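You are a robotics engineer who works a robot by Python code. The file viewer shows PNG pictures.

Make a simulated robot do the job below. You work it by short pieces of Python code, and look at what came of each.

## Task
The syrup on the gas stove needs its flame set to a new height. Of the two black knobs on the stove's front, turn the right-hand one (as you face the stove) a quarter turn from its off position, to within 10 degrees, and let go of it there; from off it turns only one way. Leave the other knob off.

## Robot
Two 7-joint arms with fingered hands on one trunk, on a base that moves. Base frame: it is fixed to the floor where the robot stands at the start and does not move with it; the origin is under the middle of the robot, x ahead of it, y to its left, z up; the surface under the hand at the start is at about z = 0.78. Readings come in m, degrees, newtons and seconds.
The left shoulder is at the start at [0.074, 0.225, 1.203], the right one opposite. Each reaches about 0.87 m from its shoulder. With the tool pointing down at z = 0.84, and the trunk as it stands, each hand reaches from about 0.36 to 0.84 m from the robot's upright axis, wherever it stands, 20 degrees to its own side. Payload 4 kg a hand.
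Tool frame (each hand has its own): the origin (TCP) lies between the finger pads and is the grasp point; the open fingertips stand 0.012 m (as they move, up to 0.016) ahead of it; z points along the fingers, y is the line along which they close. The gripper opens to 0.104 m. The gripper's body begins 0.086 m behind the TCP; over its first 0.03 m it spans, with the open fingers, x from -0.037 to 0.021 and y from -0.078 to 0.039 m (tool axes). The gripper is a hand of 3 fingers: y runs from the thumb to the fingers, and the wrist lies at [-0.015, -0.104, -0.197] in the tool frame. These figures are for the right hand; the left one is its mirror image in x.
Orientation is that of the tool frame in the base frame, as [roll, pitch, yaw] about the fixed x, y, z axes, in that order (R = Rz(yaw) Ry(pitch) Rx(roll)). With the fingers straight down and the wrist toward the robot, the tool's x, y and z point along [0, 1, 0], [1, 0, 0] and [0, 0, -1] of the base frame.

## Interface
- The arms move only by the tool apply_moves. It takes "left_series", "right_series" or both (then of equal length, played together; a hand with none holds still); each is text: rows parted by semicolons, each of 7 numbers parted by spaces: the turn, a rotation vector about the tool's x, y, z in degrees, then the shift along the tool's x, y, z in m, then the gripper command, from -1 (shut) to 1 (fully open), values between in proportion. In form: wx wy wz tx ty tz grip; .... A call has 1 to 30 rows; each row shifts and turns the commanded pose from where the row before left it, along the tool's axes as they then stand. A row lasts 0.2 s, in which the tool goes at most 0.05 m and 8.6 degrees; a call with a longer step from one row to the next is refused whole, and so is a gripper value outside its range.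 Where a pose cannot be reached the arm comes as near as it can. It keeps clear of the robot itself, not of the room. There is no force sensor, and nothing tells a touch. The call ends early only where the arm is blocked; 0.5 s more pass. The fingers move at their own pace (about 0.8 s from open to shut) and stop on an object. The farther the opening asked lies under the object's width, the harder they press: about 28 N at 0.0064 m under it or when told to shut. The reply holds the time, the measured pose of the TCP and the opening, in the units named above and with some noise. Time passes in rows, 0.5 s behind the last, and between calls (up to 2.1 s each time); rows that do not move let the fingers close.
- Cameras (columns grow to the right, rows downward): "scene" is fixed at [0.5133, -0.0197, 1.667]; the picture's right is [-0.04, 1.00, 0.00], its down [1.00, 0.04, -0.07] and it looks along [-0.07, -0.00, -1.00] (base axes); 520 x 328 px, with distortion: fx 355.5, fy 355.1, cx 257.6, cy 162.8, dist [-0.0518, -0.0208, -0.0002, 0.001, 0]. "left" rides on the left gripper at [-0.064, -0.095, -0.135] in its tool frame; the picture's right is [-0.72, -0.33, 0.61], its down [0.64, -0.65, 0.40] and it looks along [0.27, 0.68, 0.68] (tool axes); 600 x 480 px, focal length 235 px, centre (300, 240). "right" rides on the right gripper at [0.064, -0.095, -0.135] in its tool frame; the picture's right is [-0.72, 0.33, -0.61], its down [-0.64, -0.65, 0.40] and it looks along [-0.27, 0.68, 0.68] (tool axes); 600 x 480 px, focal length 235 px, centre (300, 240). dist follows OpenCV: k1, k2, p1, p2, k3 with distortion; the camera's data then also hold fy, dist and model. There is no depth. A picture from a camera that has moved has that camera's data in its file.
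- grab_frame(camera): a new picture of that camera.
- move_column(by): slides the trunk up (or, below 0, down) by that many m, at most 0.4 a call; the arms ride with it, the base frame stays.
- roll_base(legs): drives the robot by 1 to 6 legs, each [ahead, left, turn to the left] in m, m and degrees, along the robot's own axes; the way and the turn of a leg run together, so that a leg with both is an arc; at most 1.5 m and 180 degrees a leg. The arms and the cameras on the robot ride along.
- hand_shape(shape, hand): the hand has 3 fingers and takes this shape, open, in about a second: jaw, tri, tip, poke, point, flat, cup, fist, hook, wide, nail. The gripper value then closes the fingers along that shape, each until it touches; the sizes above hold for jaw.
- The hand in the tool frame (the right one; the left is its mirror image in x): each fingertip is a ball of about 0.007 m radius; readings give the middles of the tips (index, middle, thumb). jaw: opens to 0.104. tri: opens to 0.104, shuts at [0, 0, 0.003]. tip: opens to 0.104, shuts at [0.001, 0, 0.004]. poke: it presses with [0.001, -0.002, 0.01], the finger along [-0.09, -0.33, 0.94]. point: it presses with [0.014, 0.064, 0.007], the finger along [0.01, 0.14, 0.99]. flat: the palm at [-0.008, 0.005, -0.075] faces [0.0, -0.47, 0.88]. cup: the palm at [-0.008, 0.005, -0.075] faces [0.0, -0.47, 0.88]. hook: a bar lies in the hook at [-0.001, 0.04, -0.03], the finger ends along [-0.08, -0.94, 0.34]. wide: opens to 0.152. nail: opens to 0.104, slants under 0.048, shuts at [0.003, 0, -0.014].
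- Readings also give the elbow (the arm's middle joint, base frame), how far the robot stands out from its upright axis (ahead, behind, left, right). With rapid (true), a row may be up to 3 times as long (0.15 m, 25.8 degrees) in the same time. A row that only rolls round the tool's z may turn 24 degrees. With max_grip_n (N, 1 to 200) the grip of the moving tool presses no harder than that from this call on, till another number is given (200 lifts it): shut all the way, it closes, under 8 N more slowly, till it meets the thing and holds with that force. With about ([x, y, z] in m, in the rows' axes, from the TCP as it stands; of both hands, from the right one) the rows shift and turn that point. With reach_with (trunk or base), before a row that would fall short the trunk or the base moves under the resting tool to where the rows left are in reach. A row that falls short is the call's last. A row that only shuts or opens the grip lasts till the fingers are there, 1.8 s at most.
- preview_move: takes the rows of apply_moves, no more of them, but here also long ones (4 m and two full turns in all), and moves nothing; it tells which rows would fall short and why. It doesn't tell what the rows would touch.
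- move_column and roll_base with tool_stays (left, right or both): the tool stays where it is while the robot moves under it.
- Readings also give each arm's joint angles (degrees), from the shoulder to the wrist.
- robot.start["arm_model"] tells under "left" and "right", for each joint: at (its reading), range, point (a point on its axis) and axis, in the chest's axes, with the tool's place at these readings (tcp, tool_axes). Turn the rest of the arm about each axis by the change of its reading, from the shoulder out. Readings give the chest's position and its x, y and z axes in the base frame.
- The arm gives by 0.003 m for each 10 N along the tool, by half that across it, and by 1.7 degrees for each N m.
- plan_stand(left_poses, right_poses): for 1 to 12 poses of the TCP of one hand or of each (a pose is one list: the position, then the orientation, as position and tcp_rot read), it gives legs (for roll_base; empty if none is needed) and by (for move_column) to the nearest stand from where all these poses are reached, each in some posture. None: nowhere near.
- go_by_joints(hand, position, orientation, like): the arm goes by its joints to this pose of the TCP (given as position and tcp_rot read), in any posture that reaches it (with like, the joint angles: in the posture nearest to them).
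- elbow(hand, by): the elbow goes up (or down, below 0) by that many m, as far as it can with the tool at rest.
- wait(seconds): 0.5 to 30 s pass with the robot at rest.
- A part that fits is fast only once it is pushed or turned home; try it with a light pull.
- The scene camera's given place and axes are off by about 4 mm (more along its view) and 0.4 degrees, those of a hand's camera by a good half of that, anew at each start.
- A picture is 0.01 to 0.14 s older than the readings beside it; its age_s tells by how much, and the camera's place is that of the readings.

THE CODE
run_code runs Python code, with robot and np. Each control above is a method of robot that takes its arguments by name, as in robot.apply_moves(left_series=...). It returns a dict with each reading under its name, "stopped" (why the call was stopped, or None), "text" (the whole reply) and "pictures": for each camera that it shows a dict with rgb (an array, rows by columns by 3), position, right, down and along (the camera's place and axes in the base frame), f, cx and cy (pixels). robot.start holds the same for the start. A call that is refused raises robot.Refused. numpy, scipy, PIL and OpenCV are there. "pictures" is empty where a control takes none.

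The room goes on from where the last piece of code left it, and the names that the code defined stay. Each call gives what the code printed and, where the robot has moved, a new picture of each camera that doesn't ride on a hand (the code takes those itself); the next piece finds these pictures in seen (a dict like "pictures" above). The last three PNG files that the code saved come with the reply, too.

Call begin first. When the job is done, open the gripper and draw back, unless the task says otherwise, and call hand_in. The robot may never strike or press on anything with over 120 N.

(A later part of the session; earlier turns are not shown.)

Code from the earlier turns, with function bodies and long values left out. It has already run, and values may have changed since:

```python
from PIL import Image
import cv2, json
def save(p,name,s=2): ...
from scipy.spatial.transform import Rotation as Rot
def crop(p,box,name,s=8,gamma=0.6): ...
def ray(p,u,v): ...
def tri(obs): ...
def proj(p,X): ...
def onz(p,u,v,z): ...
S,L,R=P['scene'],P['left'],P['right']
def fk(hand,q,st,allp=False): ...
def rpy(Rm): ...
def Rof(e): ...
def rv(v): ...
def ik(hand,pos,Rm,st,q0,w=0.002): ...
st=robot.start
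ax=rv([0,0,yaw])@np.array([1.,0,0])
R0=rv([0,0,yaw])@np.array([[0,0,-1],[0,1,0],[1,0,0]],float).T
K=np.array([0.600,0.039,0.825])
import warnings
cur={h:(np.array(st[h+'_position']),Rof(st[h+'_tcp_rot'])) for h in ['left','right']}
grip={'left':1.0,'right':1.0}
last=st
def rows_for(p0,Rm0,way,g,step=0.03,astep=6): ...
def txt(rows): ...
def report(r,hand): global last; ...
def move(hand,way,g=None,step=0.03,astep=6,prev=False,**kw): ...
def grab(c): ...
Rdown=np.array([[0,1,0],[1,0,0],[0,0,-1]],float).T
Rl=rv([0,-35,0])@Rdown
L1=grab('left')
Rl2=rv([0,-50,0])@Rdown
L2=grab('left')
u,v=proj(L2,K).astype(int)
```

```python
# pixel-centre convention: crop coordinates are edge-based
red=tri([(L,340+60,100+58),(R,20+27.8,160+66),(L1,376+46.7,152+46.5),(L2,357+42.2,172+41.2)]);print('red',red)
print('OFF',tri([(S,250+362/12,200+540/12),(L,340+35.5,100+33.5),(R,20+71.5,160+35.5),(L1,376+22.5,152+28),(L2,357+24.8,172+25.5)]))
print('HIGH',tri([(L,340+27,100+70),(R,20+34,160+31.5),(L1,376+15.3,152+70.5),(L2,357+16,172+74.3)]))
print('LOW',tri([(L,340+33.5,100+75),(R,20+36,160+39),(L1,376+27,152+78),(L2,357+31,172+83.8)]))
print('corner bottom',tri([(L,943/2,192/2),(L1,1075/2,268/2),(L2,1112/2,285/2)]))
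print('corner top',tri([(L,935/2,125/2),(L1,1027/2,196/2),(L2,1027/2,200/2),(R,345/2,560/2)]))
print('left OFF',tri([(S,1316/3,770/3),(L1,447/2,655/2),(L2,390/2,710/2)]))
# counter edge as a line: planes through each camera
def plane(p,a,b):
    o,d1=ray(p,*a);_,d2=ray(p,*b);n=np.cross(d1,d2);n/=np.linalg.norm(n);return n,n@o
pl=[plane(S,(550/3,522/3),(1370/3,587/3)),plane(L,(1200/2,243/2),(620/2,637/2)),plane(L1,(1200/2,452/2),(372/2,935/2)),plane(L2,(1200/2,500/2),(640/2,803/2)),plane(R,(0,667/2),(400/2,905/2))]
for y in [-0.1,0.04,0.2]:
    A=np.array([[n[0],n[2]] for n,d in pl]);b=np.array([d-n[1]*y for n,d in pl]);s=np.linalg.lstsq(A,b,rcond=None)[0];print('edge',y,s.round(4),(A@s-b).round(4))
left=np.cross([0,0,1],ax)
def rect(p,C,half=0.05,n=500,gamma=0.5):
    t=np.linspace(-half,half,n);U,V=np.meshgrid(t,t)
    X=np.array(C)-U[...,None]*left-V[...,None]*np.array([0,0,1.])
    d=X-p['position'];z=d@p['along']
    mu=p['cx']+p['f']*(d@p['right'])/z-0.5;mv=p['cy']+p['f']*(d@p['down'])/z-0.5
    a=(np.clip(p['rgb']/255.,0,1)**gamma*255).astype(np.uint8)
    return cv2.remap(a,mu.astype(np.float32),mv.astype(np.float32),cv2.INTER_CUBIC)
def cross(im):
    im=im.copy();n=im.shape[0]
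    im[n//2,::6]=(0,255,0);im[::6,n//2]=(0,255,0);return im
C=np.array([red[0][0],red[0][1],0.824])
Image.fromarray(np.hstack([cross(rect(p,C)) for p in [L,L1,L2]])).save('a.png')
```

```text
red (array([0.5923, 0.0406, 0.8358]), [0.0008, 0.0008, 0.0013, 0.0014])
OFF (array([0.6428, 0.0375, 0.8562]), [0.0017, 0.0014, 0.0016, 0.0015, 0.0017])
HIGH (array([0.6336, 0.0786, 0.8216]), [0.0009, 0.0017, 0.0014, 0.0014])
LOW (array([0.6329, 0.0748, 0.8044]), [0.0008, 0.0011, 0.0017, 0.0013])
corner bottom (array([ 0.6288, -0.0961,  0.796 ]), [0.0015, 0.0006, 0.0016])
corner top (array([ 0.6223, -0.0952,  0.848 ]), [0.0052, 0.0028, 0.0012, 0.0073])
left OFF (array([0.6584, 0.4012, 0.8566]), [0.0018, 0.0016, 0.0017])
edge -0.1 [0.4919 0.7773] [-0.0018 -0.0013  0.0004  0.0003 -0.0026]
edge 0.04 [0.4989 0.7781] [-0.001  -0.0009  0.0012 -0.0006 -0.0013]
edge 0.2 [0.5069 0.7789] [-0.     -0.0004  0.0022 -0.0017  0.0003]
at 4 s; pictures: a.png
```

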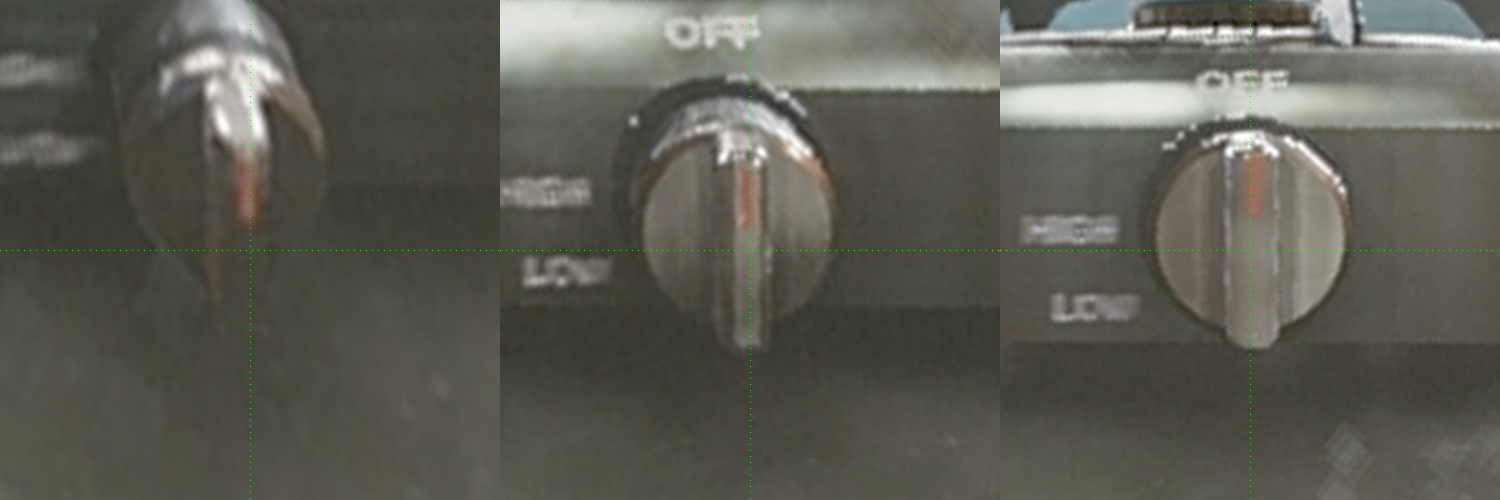

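```python
r=move('left',[([0.48,0.16,0.88],Rl),([0.47,0.17,0.97],Rl)],g=0.0)
KF=np.array([0.593,0.0402,0.8245])   # ridge front centre
G=KF+ax*0.021
def Rg(al,T=28,beta=15):
    Rb=rv(left*T)@rv(-ax*beta)@R0
    return rv(-ax*(al-beta))@Rb
print(Rg(15).round(2))
for dy in [0,-0.1,-0.2,-0.3]:
  for dz in [0,-0.1]:
    s2=dict(st);s2['chest position']=np.array(st['chest position'])+[0,dy,dz]
    q=np.array([0,10,-20,90,60,50,10.])
    print('dy',dy,'dz',dz)
    for a in [-35,10,55]:
        q,e=ik('left',G,Rg(a),s2,q)
        pts=fk('left',q,s2,True)[2]
        print('  ',a,q.round(0),round(e,4),pts[3].round(3),pts[5].round(3))
```

```text
stopped: None | t 6.2 left [0.471, 0.166, 0.956] [144.9, -0.2, 89.8] w 0.0505 q [-14.7, 10.4, -18.1, 143.9, -15.6, -57.9, 18.8] elbow [0.0102, 0.2729, 0.8897] chest [0.0013, -0.0002, 1.2024]
  err [ 0.001 -0.004 -0.014] [ 0.2 -0.1 -0.2]
[[-0.46 -0.08  0.88]
 [-0.24  0.97 -0.04]
 [-0.85 -0.23 -0.47]]
dy 0 dz 0
   -35 [ 33. -15. -42.  38.  99.  98. -21.] 0.0005 [0.24  0.108 0.953] [ 0.44  -0.1    0.811]
   10 [ 22.  -9. -35.  74. 124.  88. -18.] 0.0002 [0.204 0.15  0.919] [ 0.441 -0.067  0.919]
   55 [ 13.  -6. -22.  94. 157.  75. -15.] 0.0002 [0.166 0.174 0.9  ] [0.445 0.032 0.971]
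dy 0 dz -0.1
   -35 [ 27. -10. -40.  66.  93.  96. -44.] 0.0002 [0.222 0.135 0.832] [ 0.44  -0.1    0.811]
   10 [ 24. -11. -32.  88. 123.  96. -33.] 0.0002 [0.213 0.14  0.826] [ 0.441 -0.067  0.919]
   55 [ 19. -10. -19. 105. 157.  90. -22.] 0.0002 [0.193 0.154 0.813] [0.445 0.032 0.971]
dy -0.1 dz 0
   -35 [ 19.  -3. -34.  61.  90.  87. -29.] 0.0002 [0.193 0.081 0.908] [ 0.44  -0.1    0.811]
   10 [ 13.  -2. -27.  88. 124.  80. -27.] 0.0001 [0.165 0.096 0.897] [ 0.441 -0.067  0.919]
   55 [  8.  -4.  -9. 102. 164.  72. -30.] 0.0003 [0.14  0.093 0.89 ] [0.445 0.032 0.971]
dy -0.1 dz -0.1
   -35 [ 17.  -2. -33.  83.  92.  85. -48.] 0.0001 [0.184 0.094 0.803] [ 0.44  -0.1    0.811]
   10 [ 16.  -4. -24. 101. 125.  88. -42.] 0.0001 [0.181 0.083 0.803] [ 0.441 -0.067  0.919]
   55 [ 14.  -8.  -6. 113. 163.  88. -37.] 0.0003 [0.175 0.073 0.803] [0.445 0.032 0.971]
dy -0.2 dz 0
   -35 [ 11.   5. -26.  72.  90.  76. -30.] 0.0001 [0.16  0.034 0.894] [ 0.44  -0.1    0.811]
   10 [  7.   3. -16.  95. 129.  70. -35.] 0.0001 [0.137 0.032 0.888] [ 0.441 -0.067  0.919]
   55 [ 13. -23.  24. 104. 164.  67. -66.] 0.0408 [ 0.155 -0.093  0.915] [0.447 0.028 0.973]
dy -0.2 dz -0.1
   -35 [ 10.   6. -24.  92.  95.  75. -48.] 0.0001 [0.153 0.043 0.792] [ 0.44  -0.1    0.811]
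   10 [ 11.   1. -13. 108. 132.  80. -50.] 0.0001 [0.158 0.018 0.793] [ 0.441 -0.067  0.919]
   55 [ 18. -19.  20. 115. 164.  85. -63.] 0.0007 [ 0.184 -0.075  0.818] [0.445 0.032 0.971]
dy -0.3 dz 0
   -35 [  7.  11. -16.  77.  91.  65. -28.] 0.0 [ 0.138 -0.025  0.893] [ 0.44  -0.1    0.811]
   10 [  4.   7.  -3.  97. 138.  60. -44.] 0.0001 [ 0.122 -0.04   0.887] [ 0.441 -0.067  0.919]
   55 [ 30. -23.  53. 101. 164.  71. -87.] 0.1764 [ 0.225 -0.192  0.944] [0.461 0.022 0.984]
dy -0.3 dz -0.1
   -35 [  5.  12. -13.  96. 100.  64. -48.] 0.0 [ 0.13  -0.018  0.792] [ 0.44  -0.1    0.811]
   10 [  8.   4.   1. 111. 143.  71. -59.] 0.0002 [ 0.146 -0.054  0.791] [ 0.441 -0.067  0.918]
   55 [ 37. -23.  54. 113. 164.  84. -90.] 0.0176 [ 0.251 -0.197  0.862] [0.447 0.032 0.973]
at 6 s; pictures: scene
```

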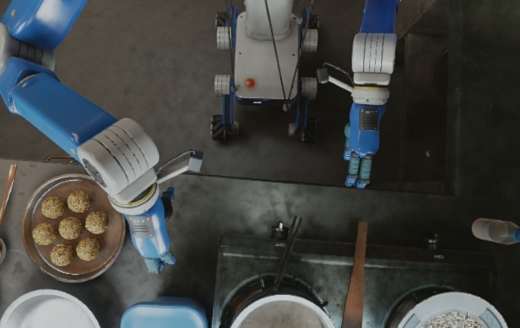

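```python
r=robot.roll_base(legs=[[0,-0.13,0]]);report(r,'left');print(r['robot x, y, heading'])
way=[([0.52,0.05,1.03],rv([0,-45,0])@Rdown),([0.56,0.0,1.04],R0)]
move('left',way,prev=True)
```

```text
stopped: None | t 8.2 left [0.4702, 0.0386, 0.9547] [144.9, -0.2, 89.9] w 0.0505 q [-14.9, 10.9, -17.3, 144.0, -14.7, -57.6, 18.9] elbow [0.0093, 0.1488, 0.8895] chest [0.0028, -0.1325, 1.2029]
[0.0027, -0.1279, 0.2]
every row is in reach
left fingertips at the last pose, as now bent (base frame): [[0.566, 0.033, 1.047], [0.566, 0.033, 1.03], [0.563, -0.034, 1.041]]
at 8 s; pictures: scene
```

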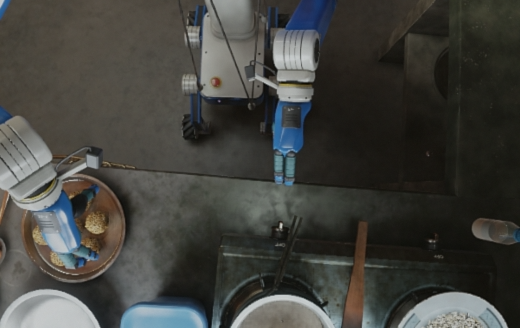

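```python
r=move('left',way)
S1=grab('scene')
pT,RT=cur['left']
def toolplane(p,pT,RT,x0=0,yr=(-0.16,0.10),zr=(-0.26,0.04),ppm=3500):
    ys=np.arange(yr[0],yr[1],1/ppm);zs=np.arange(zr[0],zr[1],1/ppm)
    Y,Z=np.meshgrid(ys,zs)
    X=pT+x0*RT[:,0]+Y[...,None]*RT[:,1]+Z[...,None]*RT[:,2]
    uv=proj(p,X.reshape(-1,3)).reshape(2,*Y.shape)
    a=(np.clip(p['rgb']/255.,0,1)**0.6*255).astype(np.uint8)
    im=cv2.remap(a,(uv[0]-.5).astype(np.float32),(uv[1]-.5).astype(np.float32),cv2.INTER_CUBIC)
    for y in np.arange(-0.16,0.1,0.02):
        j=int((y-yr[0])*ppm);im[::5,j]=(255,255,0);cv2.putText(im,'%d'%round(y*1000),(j,15),0,0.5,(255,255,0))
    for z in np.arange(-0.26,0.04,0.02):
        j=int((z-zr[0])*ppm)
        if j<im.shape[0]: im[j,::5]=(255,255,0);cv2.putText(im,'%d'%round(z*1000),(0,j),0,0.5,(255,255,0))
    return im
Image.fromarray(toolplane(S1,pT,RT)).save('a.png')
print(r['left_fingertips'])
```

```text
stopped: None | t 13.5 left [0.5605, -0.0005, 1.041] [98.4, 89.5, 96.0] w 0.0505 q [10.0, 6.5, -37.8, 117.1, -72.8, -82.0, 149.4] elbow [0.1504, 0.1097, 0.8919] chest [0.0029, -0.1291, 1.2025]
  err [ 0.0005 -0.0005  0.001 ] [ 0.5  0.1 -0.1]
[[-0.0059, 0.0325, 0.0041], [0.0109, 0.0334, 0.0038], [-0.0002, -0.0343, 0.0024]]
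at 13 s; pictures: scene, a.png
```

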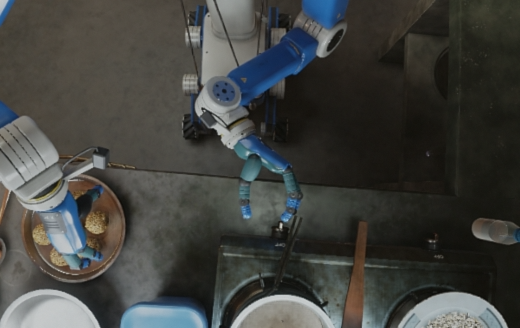

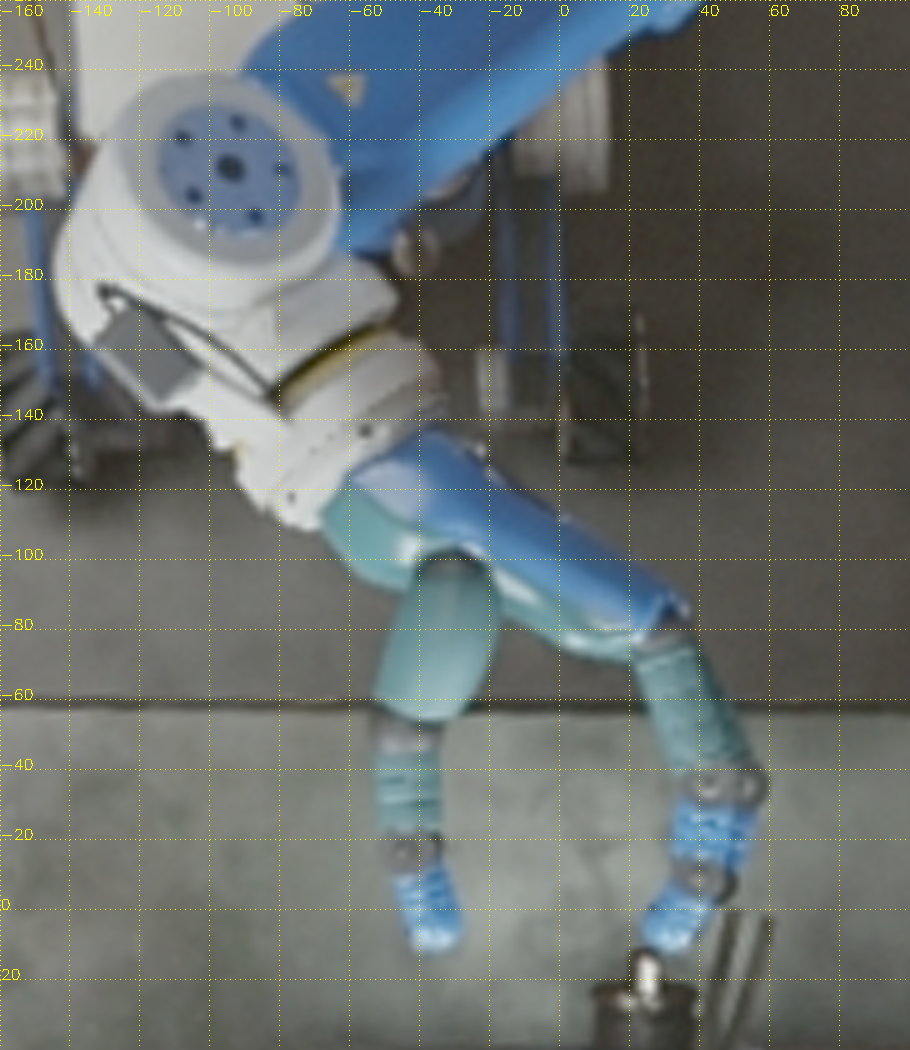

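```python
def spheres(w=0.05):
    d=(w-0.05)/2
    sp=[(0.011,0.033+d,0.004,.007),(0.011,0.044+.9*d,-0.007,.008),(0.012,0.048+.8*d,-0.02,.009),(0.012,0.051+.65*d,-0.035,.009),(0.013,0.029,-0.08,.012),
    (-0.006,0.033+d,0.004,.007),(-0.007,0.041+.9*d,-0.008,.008),(-0.009,0.043+.65*d,-0.035,.009),(-0.012,0.027,-0.078,.012),
    (0,-0.034-d,0.002,.007),(0,-0.041-.8*d,-0.016,.009),(0,-0.043-.5*d,-0.048,.011),(-0.005,-0.035-.3*d,-0.07,.019),(-0.005,-0.03,-0.09,.019),
    (0.002,-0.02,-0.105,.026),(0.002,0.005,-0.092,.026),(0.005,-0.05,-0.11,.026),(0.01,-0.06,-0.133,.038),(0.015,-0.104,-0.197,.065),(-0.064,-0.097,-0.137,.018)]
    return np.array(sp)
def segd(X,a,b):
    a=np.array(a);b=np.array(b);t=np.clip(((X-a)@(b-a))/((b-a)@(b-a)),0,1);return np.linalg.norm(X-(a+t[:,None]*(b-a)),axis=1)
def clear(p,Rm,w):
    sp=spheres(w);X=p+sp[:,:3]@Rm.T;r=sp[:,3]
    dx=np.maximum(0.498+0.045*(X[:,1]-0.04)-X[:,0],0);dz=X[:,2]-0.780
    c=np.where(dz>0,np.hypot(dx,dz),np.where(dx>0,dx,dz))-r
    t=np.minimum(segd(X,(0.571,0.062,0.934),(0.719,0.022,0.934)),segd(X,(0.574,0.074,0.935),(0.719,0.03,0.934)))-r-0.004
    pn=0.0395-(X-KF)@ax-r
    return c.min(),t.min(),pn.min(),int(c.argmin()),int(t.argmin())
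def Rg2(al,th,ph):
    return rv(-ax*al)@R0@rv([0,-th,0])@rv([-ph,0,0])
print(Rg2(0,20,0).round(2),Rg2(90,0,10).round(2))
res=[]
for a0 in range(-70,1,5):
  for th in range(0,41,5):
    for ph in range(-15,21,5):
        cs=[]
        for a in np.linspace(a0,a0+95,8):
            Rm=Rg2(a,th,ph);p=KF+ax*0.022-Rm@np.array([0.001,0,0.003])
            cs.append(clear(p,Rm,0.05)[:3])
        m=np.min(cs,0);res.append((min(m[0],m[1]-0.005),a0,th,ph,*m.round(4)))
res.sort(reverse=True)
for x in res[:12]:print(x)
print()
for x in [x for x in res if abs(x[3])<=5 and x[2]<=20][:12]:print(x)
```

```text
[[ 0.34  0.04  0.94]
 [-0.01  1.   -0.04]
 [-0.94  0.    0.34]] [[-0.04 -0.17  0.98]
 [-1.    0.01 -0.04]
 [-0.   -0.98 -0.17]]
(np.float64(-0.0018965606548317637), -70, 0, -15, np.float64(-0.0019), np.float64(0.0454), np.float64(0.001))
(np.float64(-0.003574949868947899), -65, 0, -15, np.float64(-0.0036), np.float64(0.0458), np.float64(0.001))
(np.float64(-0.0064889385174752845), -70, 5, -15, np.float64(-0.0065), np.float64(0.0459), np.float64(0.0002))
(np.float64(-0.007407514652405403), -60, 0, -15, np.float64(-0.0074), np.float64(0.047), np.float64(0.001))
(np.float64(-0.007549542528854723), 0, 0, 15, np.float64(-0.0075), np.float64(0.0331), np.float64(0.0027))
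(np.float64(-0.008084444088297438), -65, 5, -15, np.float64(-0.0081), np.float64(0.0467), np.float64(0.0002))
(np.float64(-0.00903693179297613), -60, 0, -10, np.float64(-0.009), np.float64(0.0491), np.float64(0.0038))
(np.float64(-0.009278756898415166), 0, 0, 10, np.float64(-0.0093), np.float64(0.043), np.float64(0.0056))
(np.float64(-0.009452140261702815), -55, 0, -10, np.float64(-0.0095), np.float64(0.0507), np.float64(0.0038))
(np.float64(-0.009489661095421922), -5, 0, 10, np.float64(-0.0095), np.float64(0.0444), np.float64(0.0056))
(np.float64(-0.009748715555503717), -65, 0, -10, np.float64(-0.0097), np.float64(0.0482), np.float64(0.0038))
(np.float64(-0.010400571391155168), -70, 0, -10, np.float64(-0.0104), np.float64(0.0478), np.float64(0.0038))

(np.float64(-0.013024225317401652), -10, 0, 5, np.float64(-0.013), np.float64(0.0516), np.float64(0.0085))
(np.float64(-0.013103007439856254), 0, 0, 5, np.float64(-0.0131), np.float64(0.0495), np.float64(0.0085))
(np.float64(-0.013249121503712815), -5, 0, 5, np.float64(-0.0132), np.float64(0.0503), np.float64(0.0085))
(np.float64(-0.013915003898807371), -45, 0, -5, np.float64(-0.0139), np.float64(0.0571), np.float64(0.0066))
(np.float64(-0.014011082872463212), 0, 5, 5, np.float64(-0.014), np.float64(0.0502), np.float64(0.0086))
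(np.float64(-0.014683156592428779), -50, 0, -5, np.float64(-0.0147), np.float64(0.0548), np.float64(0.0066))
(np.float64(-0.015140086479942907), -40, 0, -5, np.float64(-0.0151), np.float64(0.0599), np.float64(0.0066))
(np.float64(-0.016186545236663734), -25, 0, 0, np.float64(-0.0162), np.float64(0.0612), np.float64(0.0095))
(np.float64(-0.016347647807292247), -10, 0, 0, np.float64(-0.0163), np.float64(0.0559), np.float64(0.0095))
(np.float64(-0.0163564035421094), -15, 0, 5, np.float64(-0.0164), np.float64(0.0526), np.float64(0.0085))
(np.float64(-0.016488773653797972), -5, 5, 5, np.float64(-0.0165), np.float64(0.0516), np.float64(0.0086))
(np.float64(-0.01652855197070022), -55, 0, -5, np.float64(-0.0165), np.float64(0.053), np.float64(0.0066))
at 13 s; pictures: none, as the robot has not moved
```

```python
def Rg2(al,th,ph):
    return rv(-ax*al)@R0@rv([0,th,0])@rv([-ph,0,0])
res=[]
for a0 in range(-70,1,5):
  for th in range(0,46,5):
    for ph in range(-15,21,5):
        cs=[]
        for a in np.linspace(a0,a0+93,8):
            Rm=Rg2(a,th,ph);p=KF+ax*0.022-Rm@np.array([0.001,0,0.003])
            cs.append(clear(p,Rm,0.05)[:3])
        m=np.min(cs,0);res.append(tuple(float(round(v,4)) for v in (min(m[0],m[1]-0.005),a0,th,ph,*m)))
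res.sort(reverse=True)
for x in res[:12]:print(x)
print()
for x in [x for x in res if abs(x[3])<=5 and x[2]<=20][:12]:print(x)
```

```text
(0.0092, -70.0, 40.0, -15.0, 0.0092, 0.0226, -0.0013)
(0.0089, -70.0, 35.0, -15.0, 0.0089, 0.0262, -0.0013)
(0.0082, -70.0, 30.0, -15.0, 0.0082, 0.0306, -0.0012)
(0.008, -65.0, 45.0, -15.0, 0.008, 0.0163, -0.0012)
(0.0076, -65.0, 40.0, -15.0, 0.0076, 0.0231, -0.0013)
(0.0074, -70.0, 25.0, -15.0, 0.0074, 0.0353, -0.0011)
(0.0072, -60.0, 45.0, -10.0, 0.0072, 0.0182, 0.0008)
(0.0072, -65.0, 35.0, -15.0, 0.0072, 0.0273, -0.0013)
(0.0069, -65.0, 30.0, -15.0, 0.0069, 0.0306, -0.0012)
(0.0067, -60.0, 40.0, -10.0, 0.0067, 0.0252, 0.0009)
(0.0066, -65.0, 35.0, -10.0, 0.0066, 0.0291, 0.001)
(0.0065, -70.0, 20.0, -15.0, 0.0065, 0.0389, -0.0008)

(-0.0014, -50.0, 20.0, -5.0, -0.0014, 0.0477, 0.0045)
(-0.004, -35.0, 20.0, 5.0, -0.004, 0.0413, 0.0083)
(-0.0042, -45.0, 20.0, -5.0, -0.0042, 0.0485, 0.0045)
(-0.0043, -40.0, 20.0, 0.0, -0.0043, 0.046, 0.0072)
(-0.0046, -55.0, 20.0, -5.0, -0.0046, 0.0471, 0.0045)
(-0.0048, -50.0, 15.0, -5.0, -0.0048, 0.0493, 0.0049)
(-0.0058, -30.0, 20.0, 5.0, -0.0058, 0.0406, 0.0083)
(-0.006, -45.0, 20.0, 0.0, -0.006, 0.047, 0.0072)
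(-0.006, -45.0, 15.0, -5.0, -0.006, 0.0508, 0.0049)
(-0.0065, -35.0, 20.0, 0.0, -0.0065, 0.0455, 0.0072)
(-0.007, -30.0, 15.0, 5.0, -0.007, 0.0449, 0.0083)
(-0.007, -40.0, 15.0, 0.0, -0.007, 0.0513, 0.0077)
at 13 s; pictures: none, as the robot has not moved
```

```python
res=[]
for a0 in range(-50,1,5):
  for th in range(0,36,5):
    for ph in range(-10,11,5):
        cs=[]
        for a in np.linspace(a0,a0+48,6):
            Rm=Rg2(a,th,ph);p=KF+ax*0.022-Rm@np.array([0.001,0,0.003])
            cs.append(clear(p,Rm,0.058)[:3])
        m=np.min(cs,0);res.append(tuple(float(round(v,4)) for v in (min(m[0],m[1]-0.005),a0,th,ph,*m)))
res.sort(reverse=True)
for x in res[:6]:print(x)
print()
for x in [x for x in res if abs(x[3])<=0 and x[2]<=25][:10]:print(x)
q=np.array(last['left_joint angles'])
for a in [-30,-25,0,20,25]:
    q,e=ik('left',G,Rg2(a,22,0),last,q);pts=fk('left',q,last,True)[2];print(a,q.round(0),round(e,4),pts[3].round(3),pts[5].round(3),np.round(clear(G,Rg2(a,22,0),0.058),4))
```

```text
(0.0185, -35.0, 35.0, -5.0, 0.0185, 0.0324, 0.003)
(0.0183, -35.0, 30.0, -5.0, 0.0183, 0.0374, 0.0033)
(0.0181, -35.0, 25.0, -5.0, 0.0181, 0.0429, 0.0037)
(0.0177, -30.0, 35.0, 0.0, 0.0177, 0.0346, 0.0057)
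(0.0176, -30.0, 35.0, 5.0, 0.0176, 0.0365, 0.008)
(0.0175, -40.0, 35.0, -10.0, 0.0175, 0.0295, 0.0004)

(0.017, -30.0, 25.0, 0.0, 0.017, 0.0465, 0.0066)
(0.0134, -25.0, 25.0, 0.0, 0.0134, 0.0468, 0.0066)
(0.0134, -35.0, 25.0, 0.0, 0.0134, 0.0467, 0.0066)
(0.0124, -25.0, 20.0, 0.0, 0.0124, 0.0528, 0.0072)
(0.0114, -30.0, 20.0, 0.0, 0.0114, 0.0528, 0.0072)
(0.0099, -20.0, 25.0, 0.0, 0.0099, 0.0465, 0.0066)
(0.0089, -20.0, 20.0, 0.0, 0.0089, 0.0529, 0.0072)
(0.0082, -25.0, 15.0, 0.0, 0.0082, 0.0588, 0.0077)
(0.0073, -20.0, 15.0, 0.0, 0.0073, 0.0594, 0.0077)
(0.0068, -40.0, 25.0, 0.0, 0.0068, 0.0466, 0.0066)
-30 [ 12.   6. -35.  76. -83. -76. 152.] 0.0002 [0.164 0.106 0.895] [ 0.421 -0.073  0.824] [1.28e-02 5.19e-02 5.50e-03 1.70e+01 8.00e+00]
-25 [ 11.   5. -34.  78. -80. -75. 152.] 0.0002 [0.159 0.104 0.894] [ 0.421 -0.073  0.835] [1.89e-02 5.14e-02 5.50e-03 1.70e+01 8.00e+00]
0 [  7.   1. -25.  89. -65. -67. 153.] 0.0002 [0.135 0.089 0.888] [ 0.421 -0.057  0.884] [2.58e-02 5.74e-02 5.50e-03 0.00e+00 8.00e+00]
20 [  4.  -1. -19.  97. -49. -62. 152.] 0.0002 [0.122 0.078 0.886] [ 0.422 -0.031  0.916] [1.31e-02 5.89e-02 5.50e-03 1.00e+00 1.30e+01]
25 [  4.  -2. -17.  98. -44. -61. 151.] 0.0002 [0.119 0.076 0.886] [ 0.423 -0.022  0.923] [9.50e-03 5.63e-02 5.50e-03 1.00e+00 1.30e+01]
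at 13 s; pictures: none, as the robot has not moved
```

```python
TH=23;A0=-27
Ra=Rg2(A0,TH,0)
off=np.array([0.001,0,0.003])
def tcp_at(depth,Rm): return KF+ax*depth-Rm@off
way=[([0.52,0.02,1.0],Rg2(-10,TH,0)),([0.52,0.04,0.88],Ra),(tcp_at(-0.06,Ra),Ra)]
move('left',way,g=0.2,prev=True)
r=move('left',way,g=0.2)
L3=grab('left');S2=grab('scene')
crop(L3,(0,0,600,480),'a.png',2)
u,v=proj(L3,KF).astype(int);print(u,v)
crop(L3,(u-60,v-60,u+60,v+60),'b.png',8,0.5)
```

```text
every row is in reach
left fingertips at the last pose, as now bent (base frame): [[0.538, 0.068, 0.844], [0.532, 0.076, 0.83], [0.533, 0.011, 0.81]]
stopped: None | t 16.3 left [0.532, 0.0408, 0.8233] [127.5, 55.2, 131.1] w 0.0613 q [5.8, 15.4, -48.0, 92.7, -75.3, -89.3, 150.4] elbow [0.1225, 0.1599, 0.8919] chest [0.0028, -0.1288, 1.2022]
  err [ 0.0014 -0.001  -0.0031] [-0.1 -0.1  0.3]
363 288
at 16 s; pictures: scene, a.png, b.png
```

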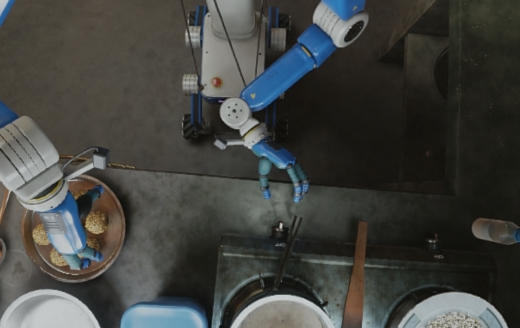

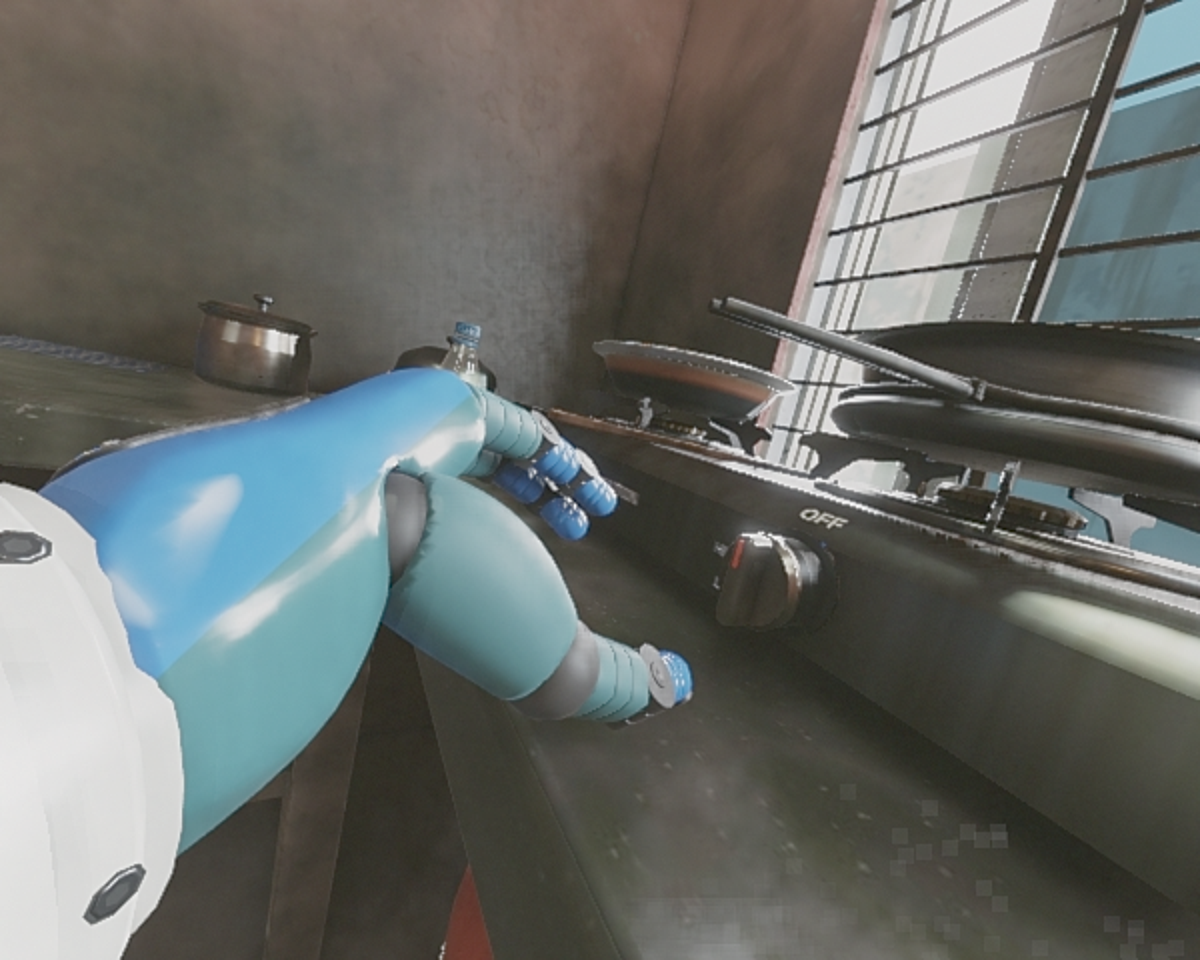

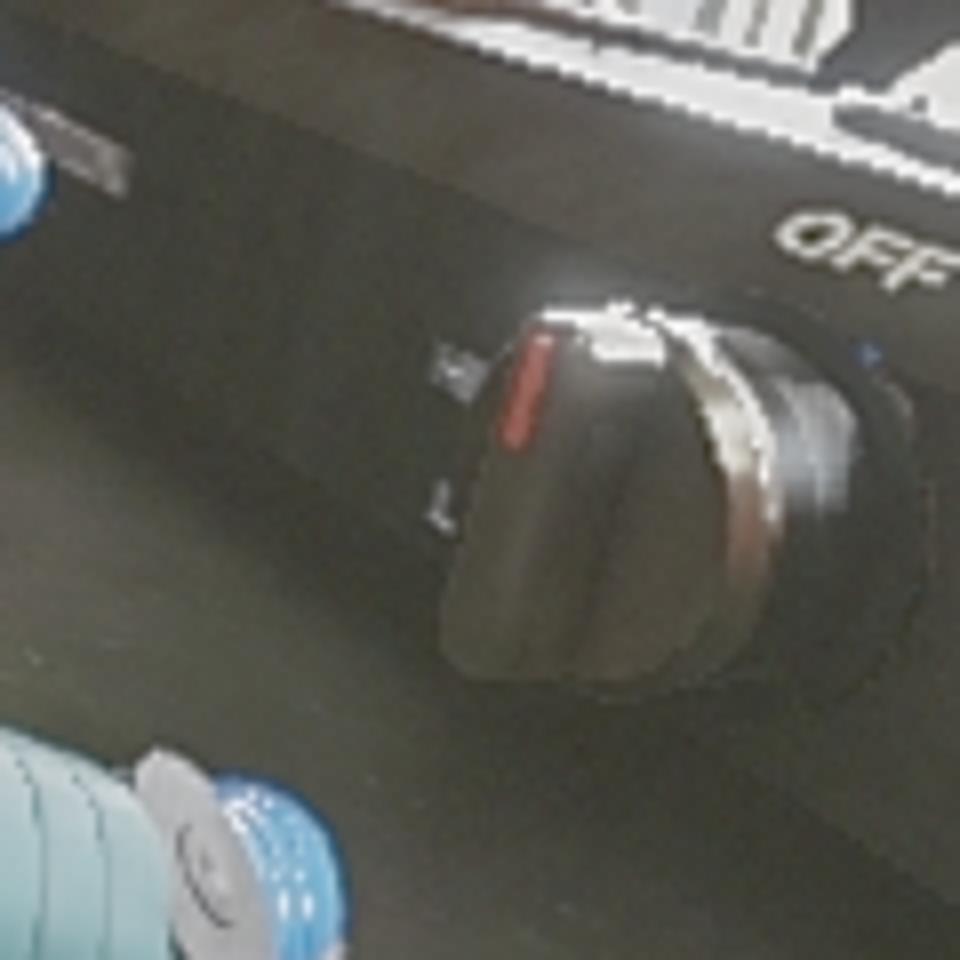

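```python
up=np.array([0,0,1.])
def overlay(p,name,st_=None,ang=0,half=70,s=7,ctr=None,KF_=None):
    kf=KF if KF_ is None else KF_
    u,v=proj(p,kf+ax*0.005).astype(int) if ctr is None else ctr
    a=(np.clip(p['rgb']/255.,0,1)**0.5*255).astype(np.uint8)
    im=np.array(Image.fromarray(a).crop((u-half,v-half,u+half,v+half)).resize((2*half*s,2*half*s),Image.BICUBIC))
    def pt(X,c,r=1):
        w=(proj(p,X)-[u-half,v-half])*s;cv2.circle(im,(int(w[0]),int(w[1])),r,c,-1 if r<4 else 1)
    for d,rr in [(0.013,0.0195),(0.036,0.0205)]:
        for t in np.linspace(0,2*np.pi,60): pt(kf+ax*d+rr*(np.cos(t)*up+np.sin(t)*left),(0,255,0),2)
    e=rv(-ax*ang)@up
    for t in np.linspace(-0.02,0.02,11): pt(kf+e*t,(0,255,255),2)
    if st_ is not None:
        pT=np.array(st_['left_position']);RT=Rof(st_['left_tcp_rot'])
        for f in st_['left_fingertips']:
            X=pT+RT@np.array(f);pt(X,(255,255,0),int(0.007*p['f']/((X-p['position'])@p['along'])*s))
    Image.fromarray(im).save(name)
overlay(L3,'a.png',last,half=80,s=6)
print(tri([(L,340+60,100+58),(L1,376+46.7,152+46.5),(L2,357+42.2,172+41.2),(L3,303+527/8,228+393/8)]))
print(proj(L3,red[0]),303+527/8,228+393/8)
overlay(S2,'b.png',last,half=40,s=12)
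```

```text
(array([0.5944, 0.0402, 0.8351]), [0.0009, 0.0014, 0.0017, 0.001])
[366.01169522 275.92461139] 368.875 277.125
at 16 s; pictures: a.png, b.png
```

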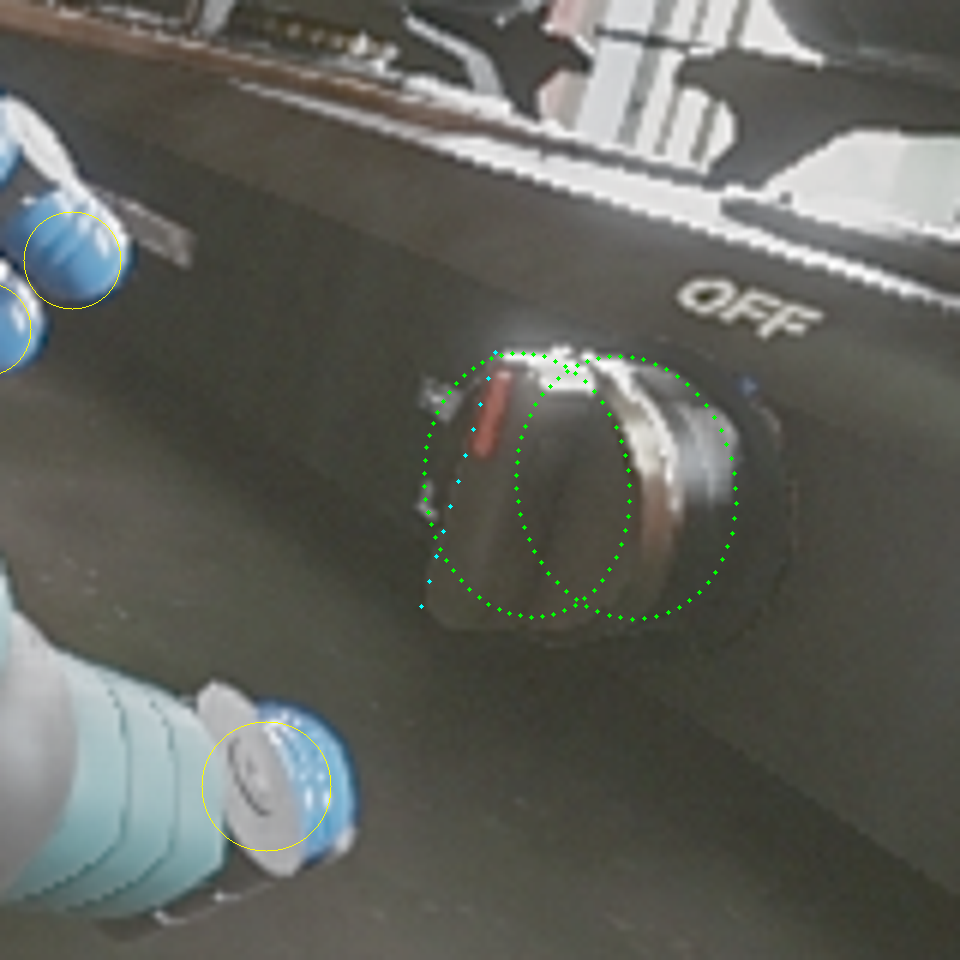

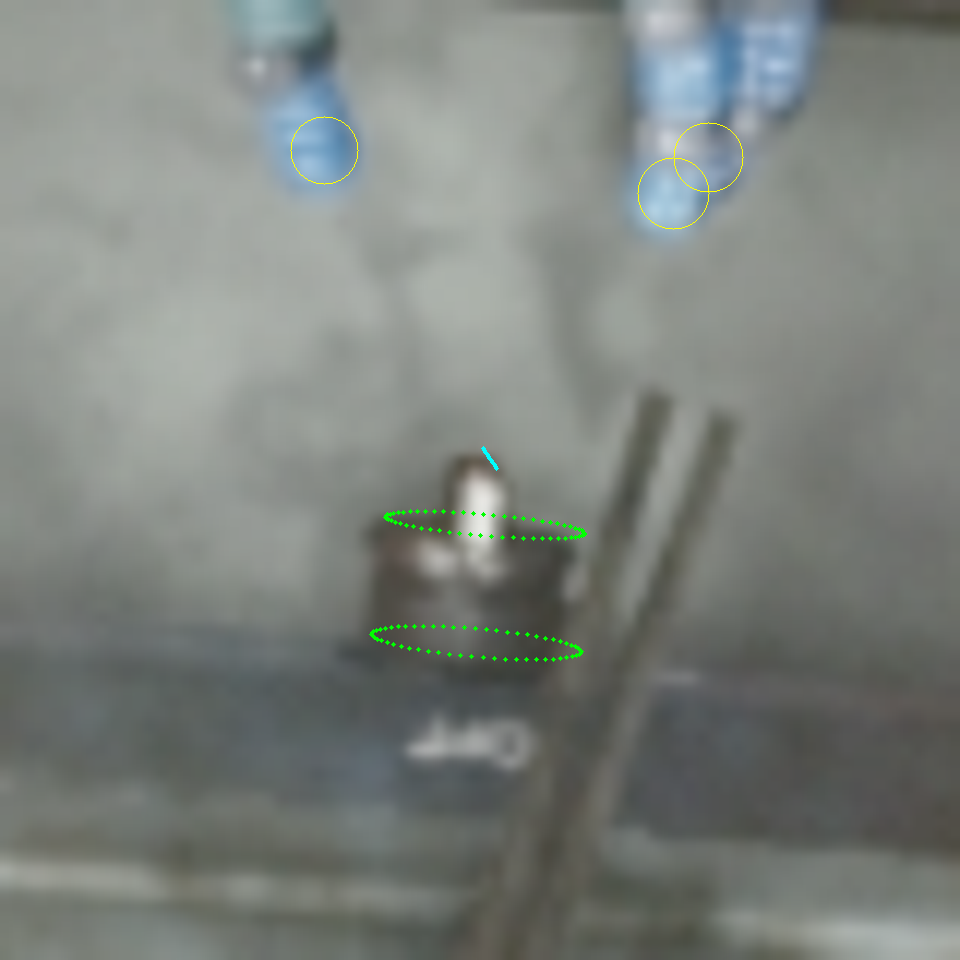

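```python
KF=np.array([0.5945,0.0392,0.8237])
r=move('left',[(tcp_at(-0.002,Ra),Ra)],step=0.015)
L4=grab('left');S3=grab('scene')
overlay(L4,'a.png',last,half=80,s=6)
overlay(S3,'b.png',last,half=40,s=12)
print(tri([(L,340+60,100+58),(L1,376+46.7,152+46.5),(L2,357+42.2,172+41.2),(L3,303+527/8,228+393/8)]),proj(L4,KF+ax*0.005))
```

```text
stopped: None | t 17.6 left [0.5885, 0.0382, 0.8282] [127.7, 55.1, 130.8] w 0.0613 q [13.2, 13.2, -45.3, 84.5, -71.5, -86.1, 151.1] elbow [0.166, 0.1426, 0.8995] chest [0.0032, -0.129, 1.2023]
  err [-0.0016 -0.0002  0.0026] [-0.1  0.1 -0.2]
(array([0.5944, 0.0402, 0.8351]), [0.0009, 0.0014, 0.0017, 0.001]) [318.67107403 290.25768554]
at 18 s; pictures: scene, a.png, b.png
```

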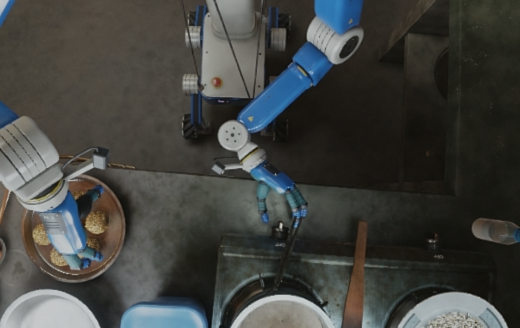

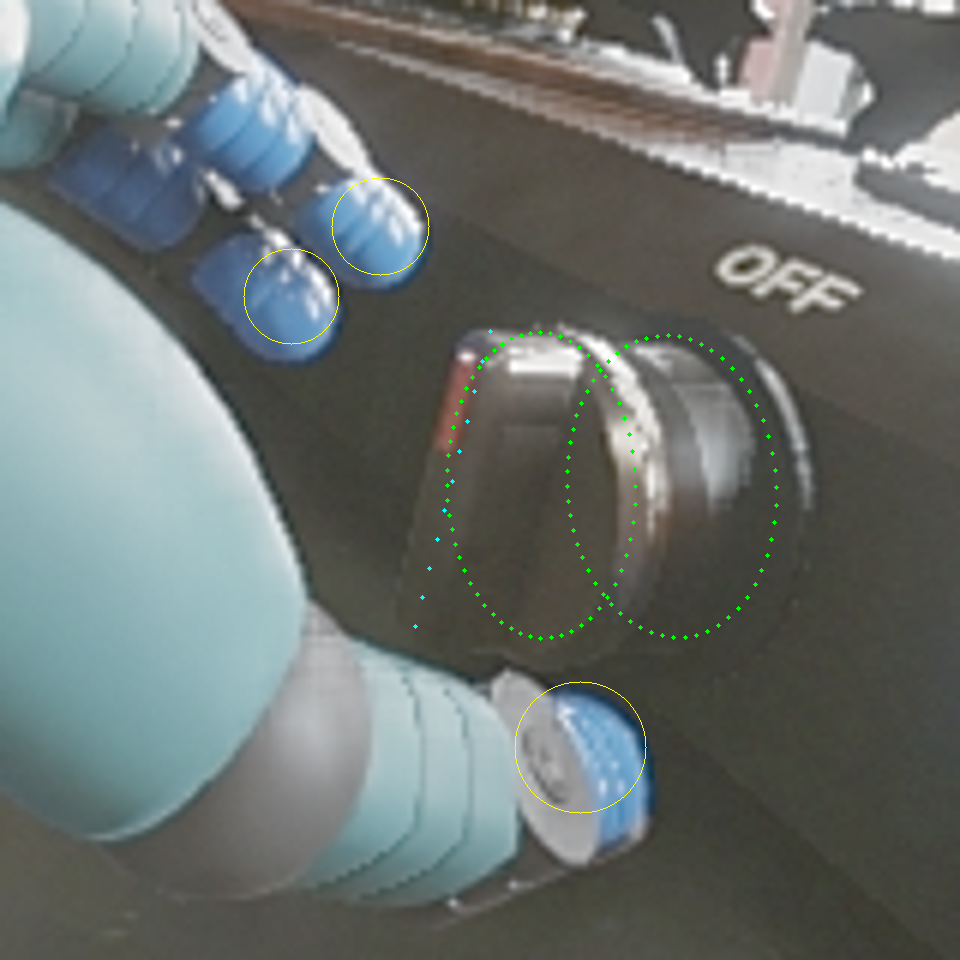

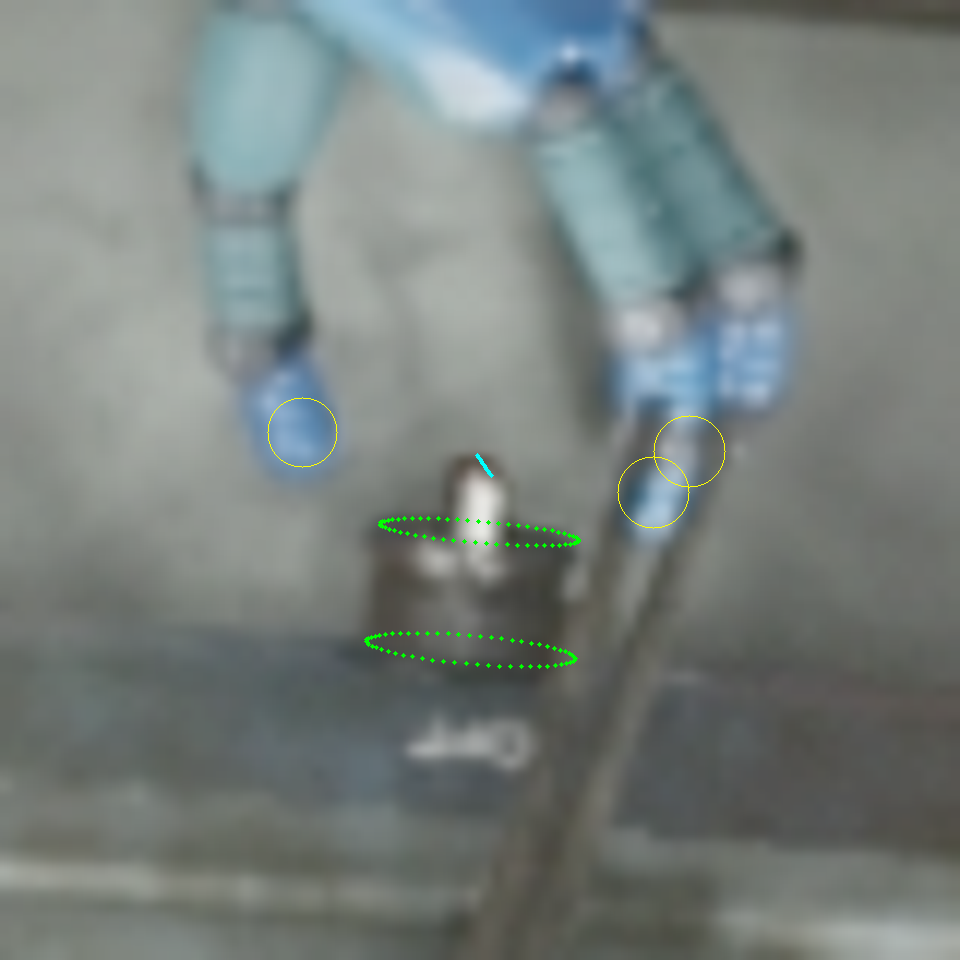

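```python
def settle(n=4):
    global last
    ps=[];Rs=[]
    for i in range(n):
        r=robot.wait(seconds=0.5);ps.append(r['left_position']);Rs.append(Rof(r['left_tcp_rot']))
    last=r
    cur['left']=(np.mean(ps,0),Rot.from_matrix(np.array(Rs)).mean().as_matrix())
    print('mean',cur['left'][0].round(4),'sd',np.std(ps,0).round(4),'w',r['left_grip_width'])
settle()
tgt=tcp_at(0.0225,Ra)
r=move('left',[(tgt,Ra)],step=0.008)
settle();print('err',(cur['left'][0]-tgt).round(4))
L5=grab('left');S4=grab('scene')
overlay(L5,'a.png',last,half=80,s=6)
overlay(S4,'b.png',last,half=40,s=12)
```

```text
mean [0.5894 0.0383 0.8281] sd [0.0001 0.     0.    ] w 0.0613
stopped: None | t 20.9 left [0.615, 0.0375, 0.8253] [127.7, 55.1, 130.8] w 0.0613 q [16.6, 11.7, -43.8, 79.1, -70.5, -84.1, 152.4] elbow [0.1862, 0.1347, 0.9077] chest [0.003, -0.1289, 1.2023]
  err [ 0.0004  0.0001 -0.0003] [-0.1  0.1 -0.2]
mean [0.6147 0.0375 0.8252] sd [0.     0.0001 0.    ] w 0.0613
err [ 0.0002  0.     -0.0003]
at 23 s; pictures: scene, a.png, b.png
```

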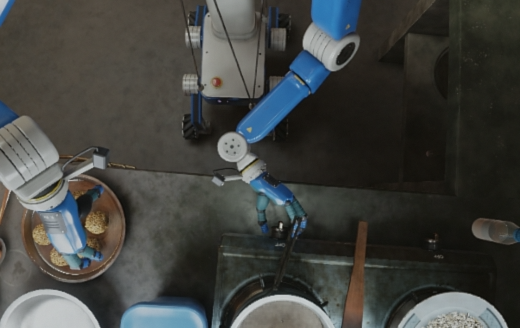

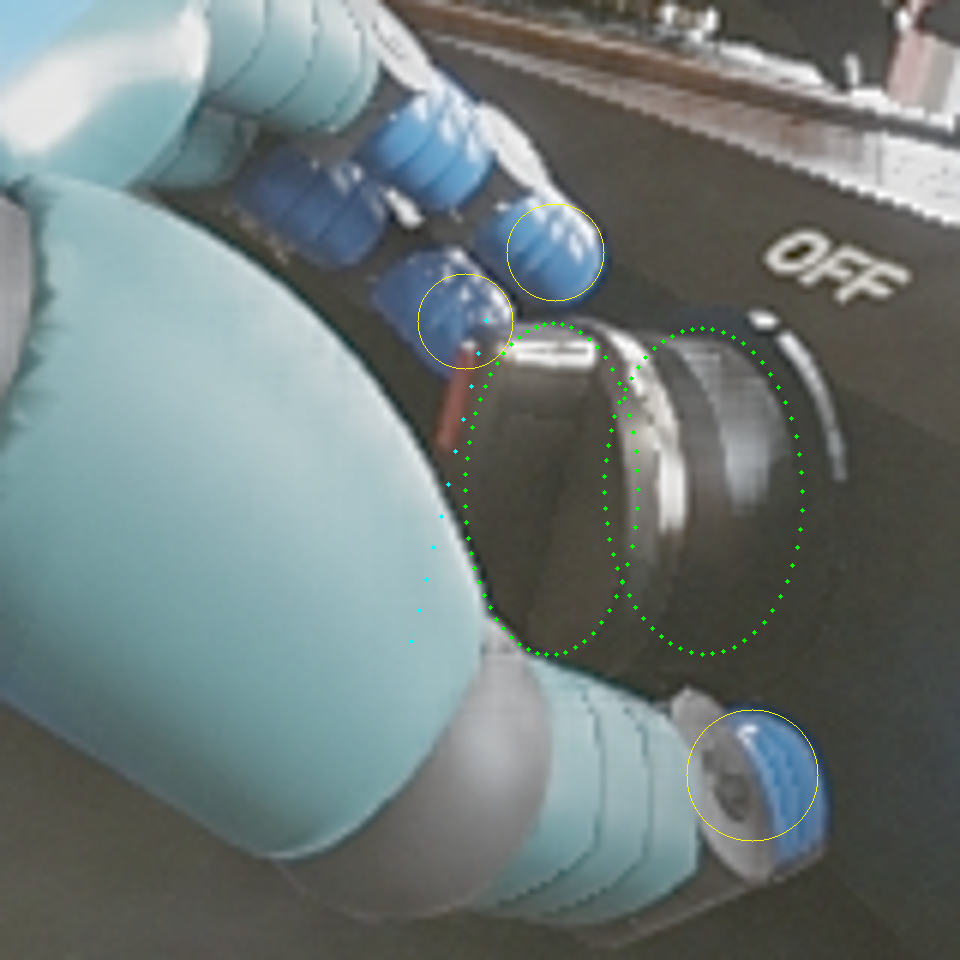

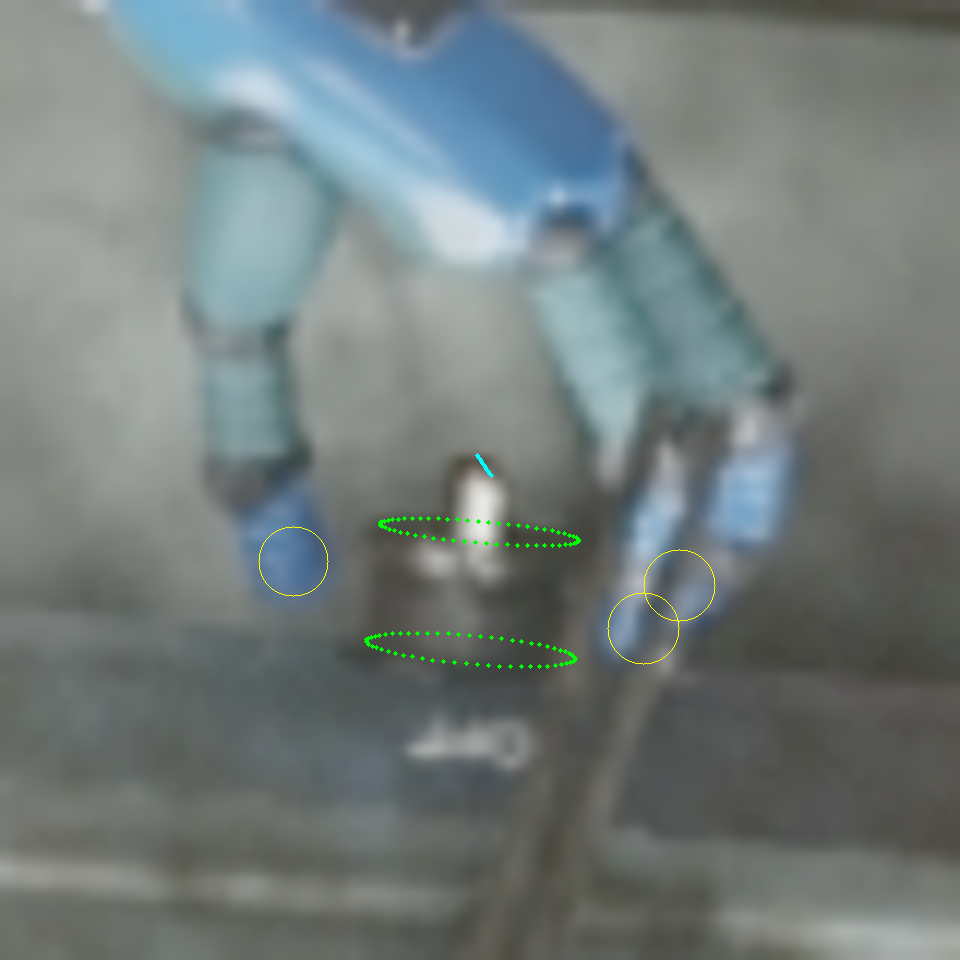

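```python
tgt=tcp_at(0.0238,Ra)+np.array([0,0,-0.0004])
r=move('left',[(tgt,Ra)],step=0.008)
r=robot.apply_moves(left_series='0 0 0 0 0 0 -1; 0 0 0 0 0 0 -1',max_grip_n=18);grip['left']=-1;report(r,'left')
settle(2);print('err',(cur['left'][0]-tgt).round(4),last['left_fingertips'])
L6=grab('left');S5=grab('scene')
overlay(L6,'a.png',last,half=80,s=6)
overlay(S5,'b.png',last,half=40,s=12)
```

```text
stopped: None | t 23.8 left [0.6154, 0.0377, 0.8256] [127.7, 55.0, 131.3] w 0.0613 q [16.8, 11.4, -43.6, 78.7, -70.5, -84.5, 152.3] elbow [0.1884, 0.1334, 0.9053] chest [0.003, -0.1289, 1.2023]
  err [-0.0005  0.0003  0.0004] [-0.   0.2  0.3]
stopped: None | t 25.5 left [0.6157, 0.0376, 0.8252] [127.7, 55.0, 131.3] w 0.0318 q [16.8, 11.4, -43.6, 78.7, -70.5, -84.4, 152.3] elbow [0.1884, 0.1334, 0.9053] chest [0.0033, -0.129, 1.2023]
mean [0.6156 0.0378 0.8254] sd [0. 0. 0.] w 0.0303
err [-0.0003  0.0004  0.0002] [[-0.0053, 0.022, 0.0036], [0.0113, 0.0211, 0.0041], [0.0, -0.0251, 0.003]]
at 27 s; pictures: scene, a.png, b.png
```

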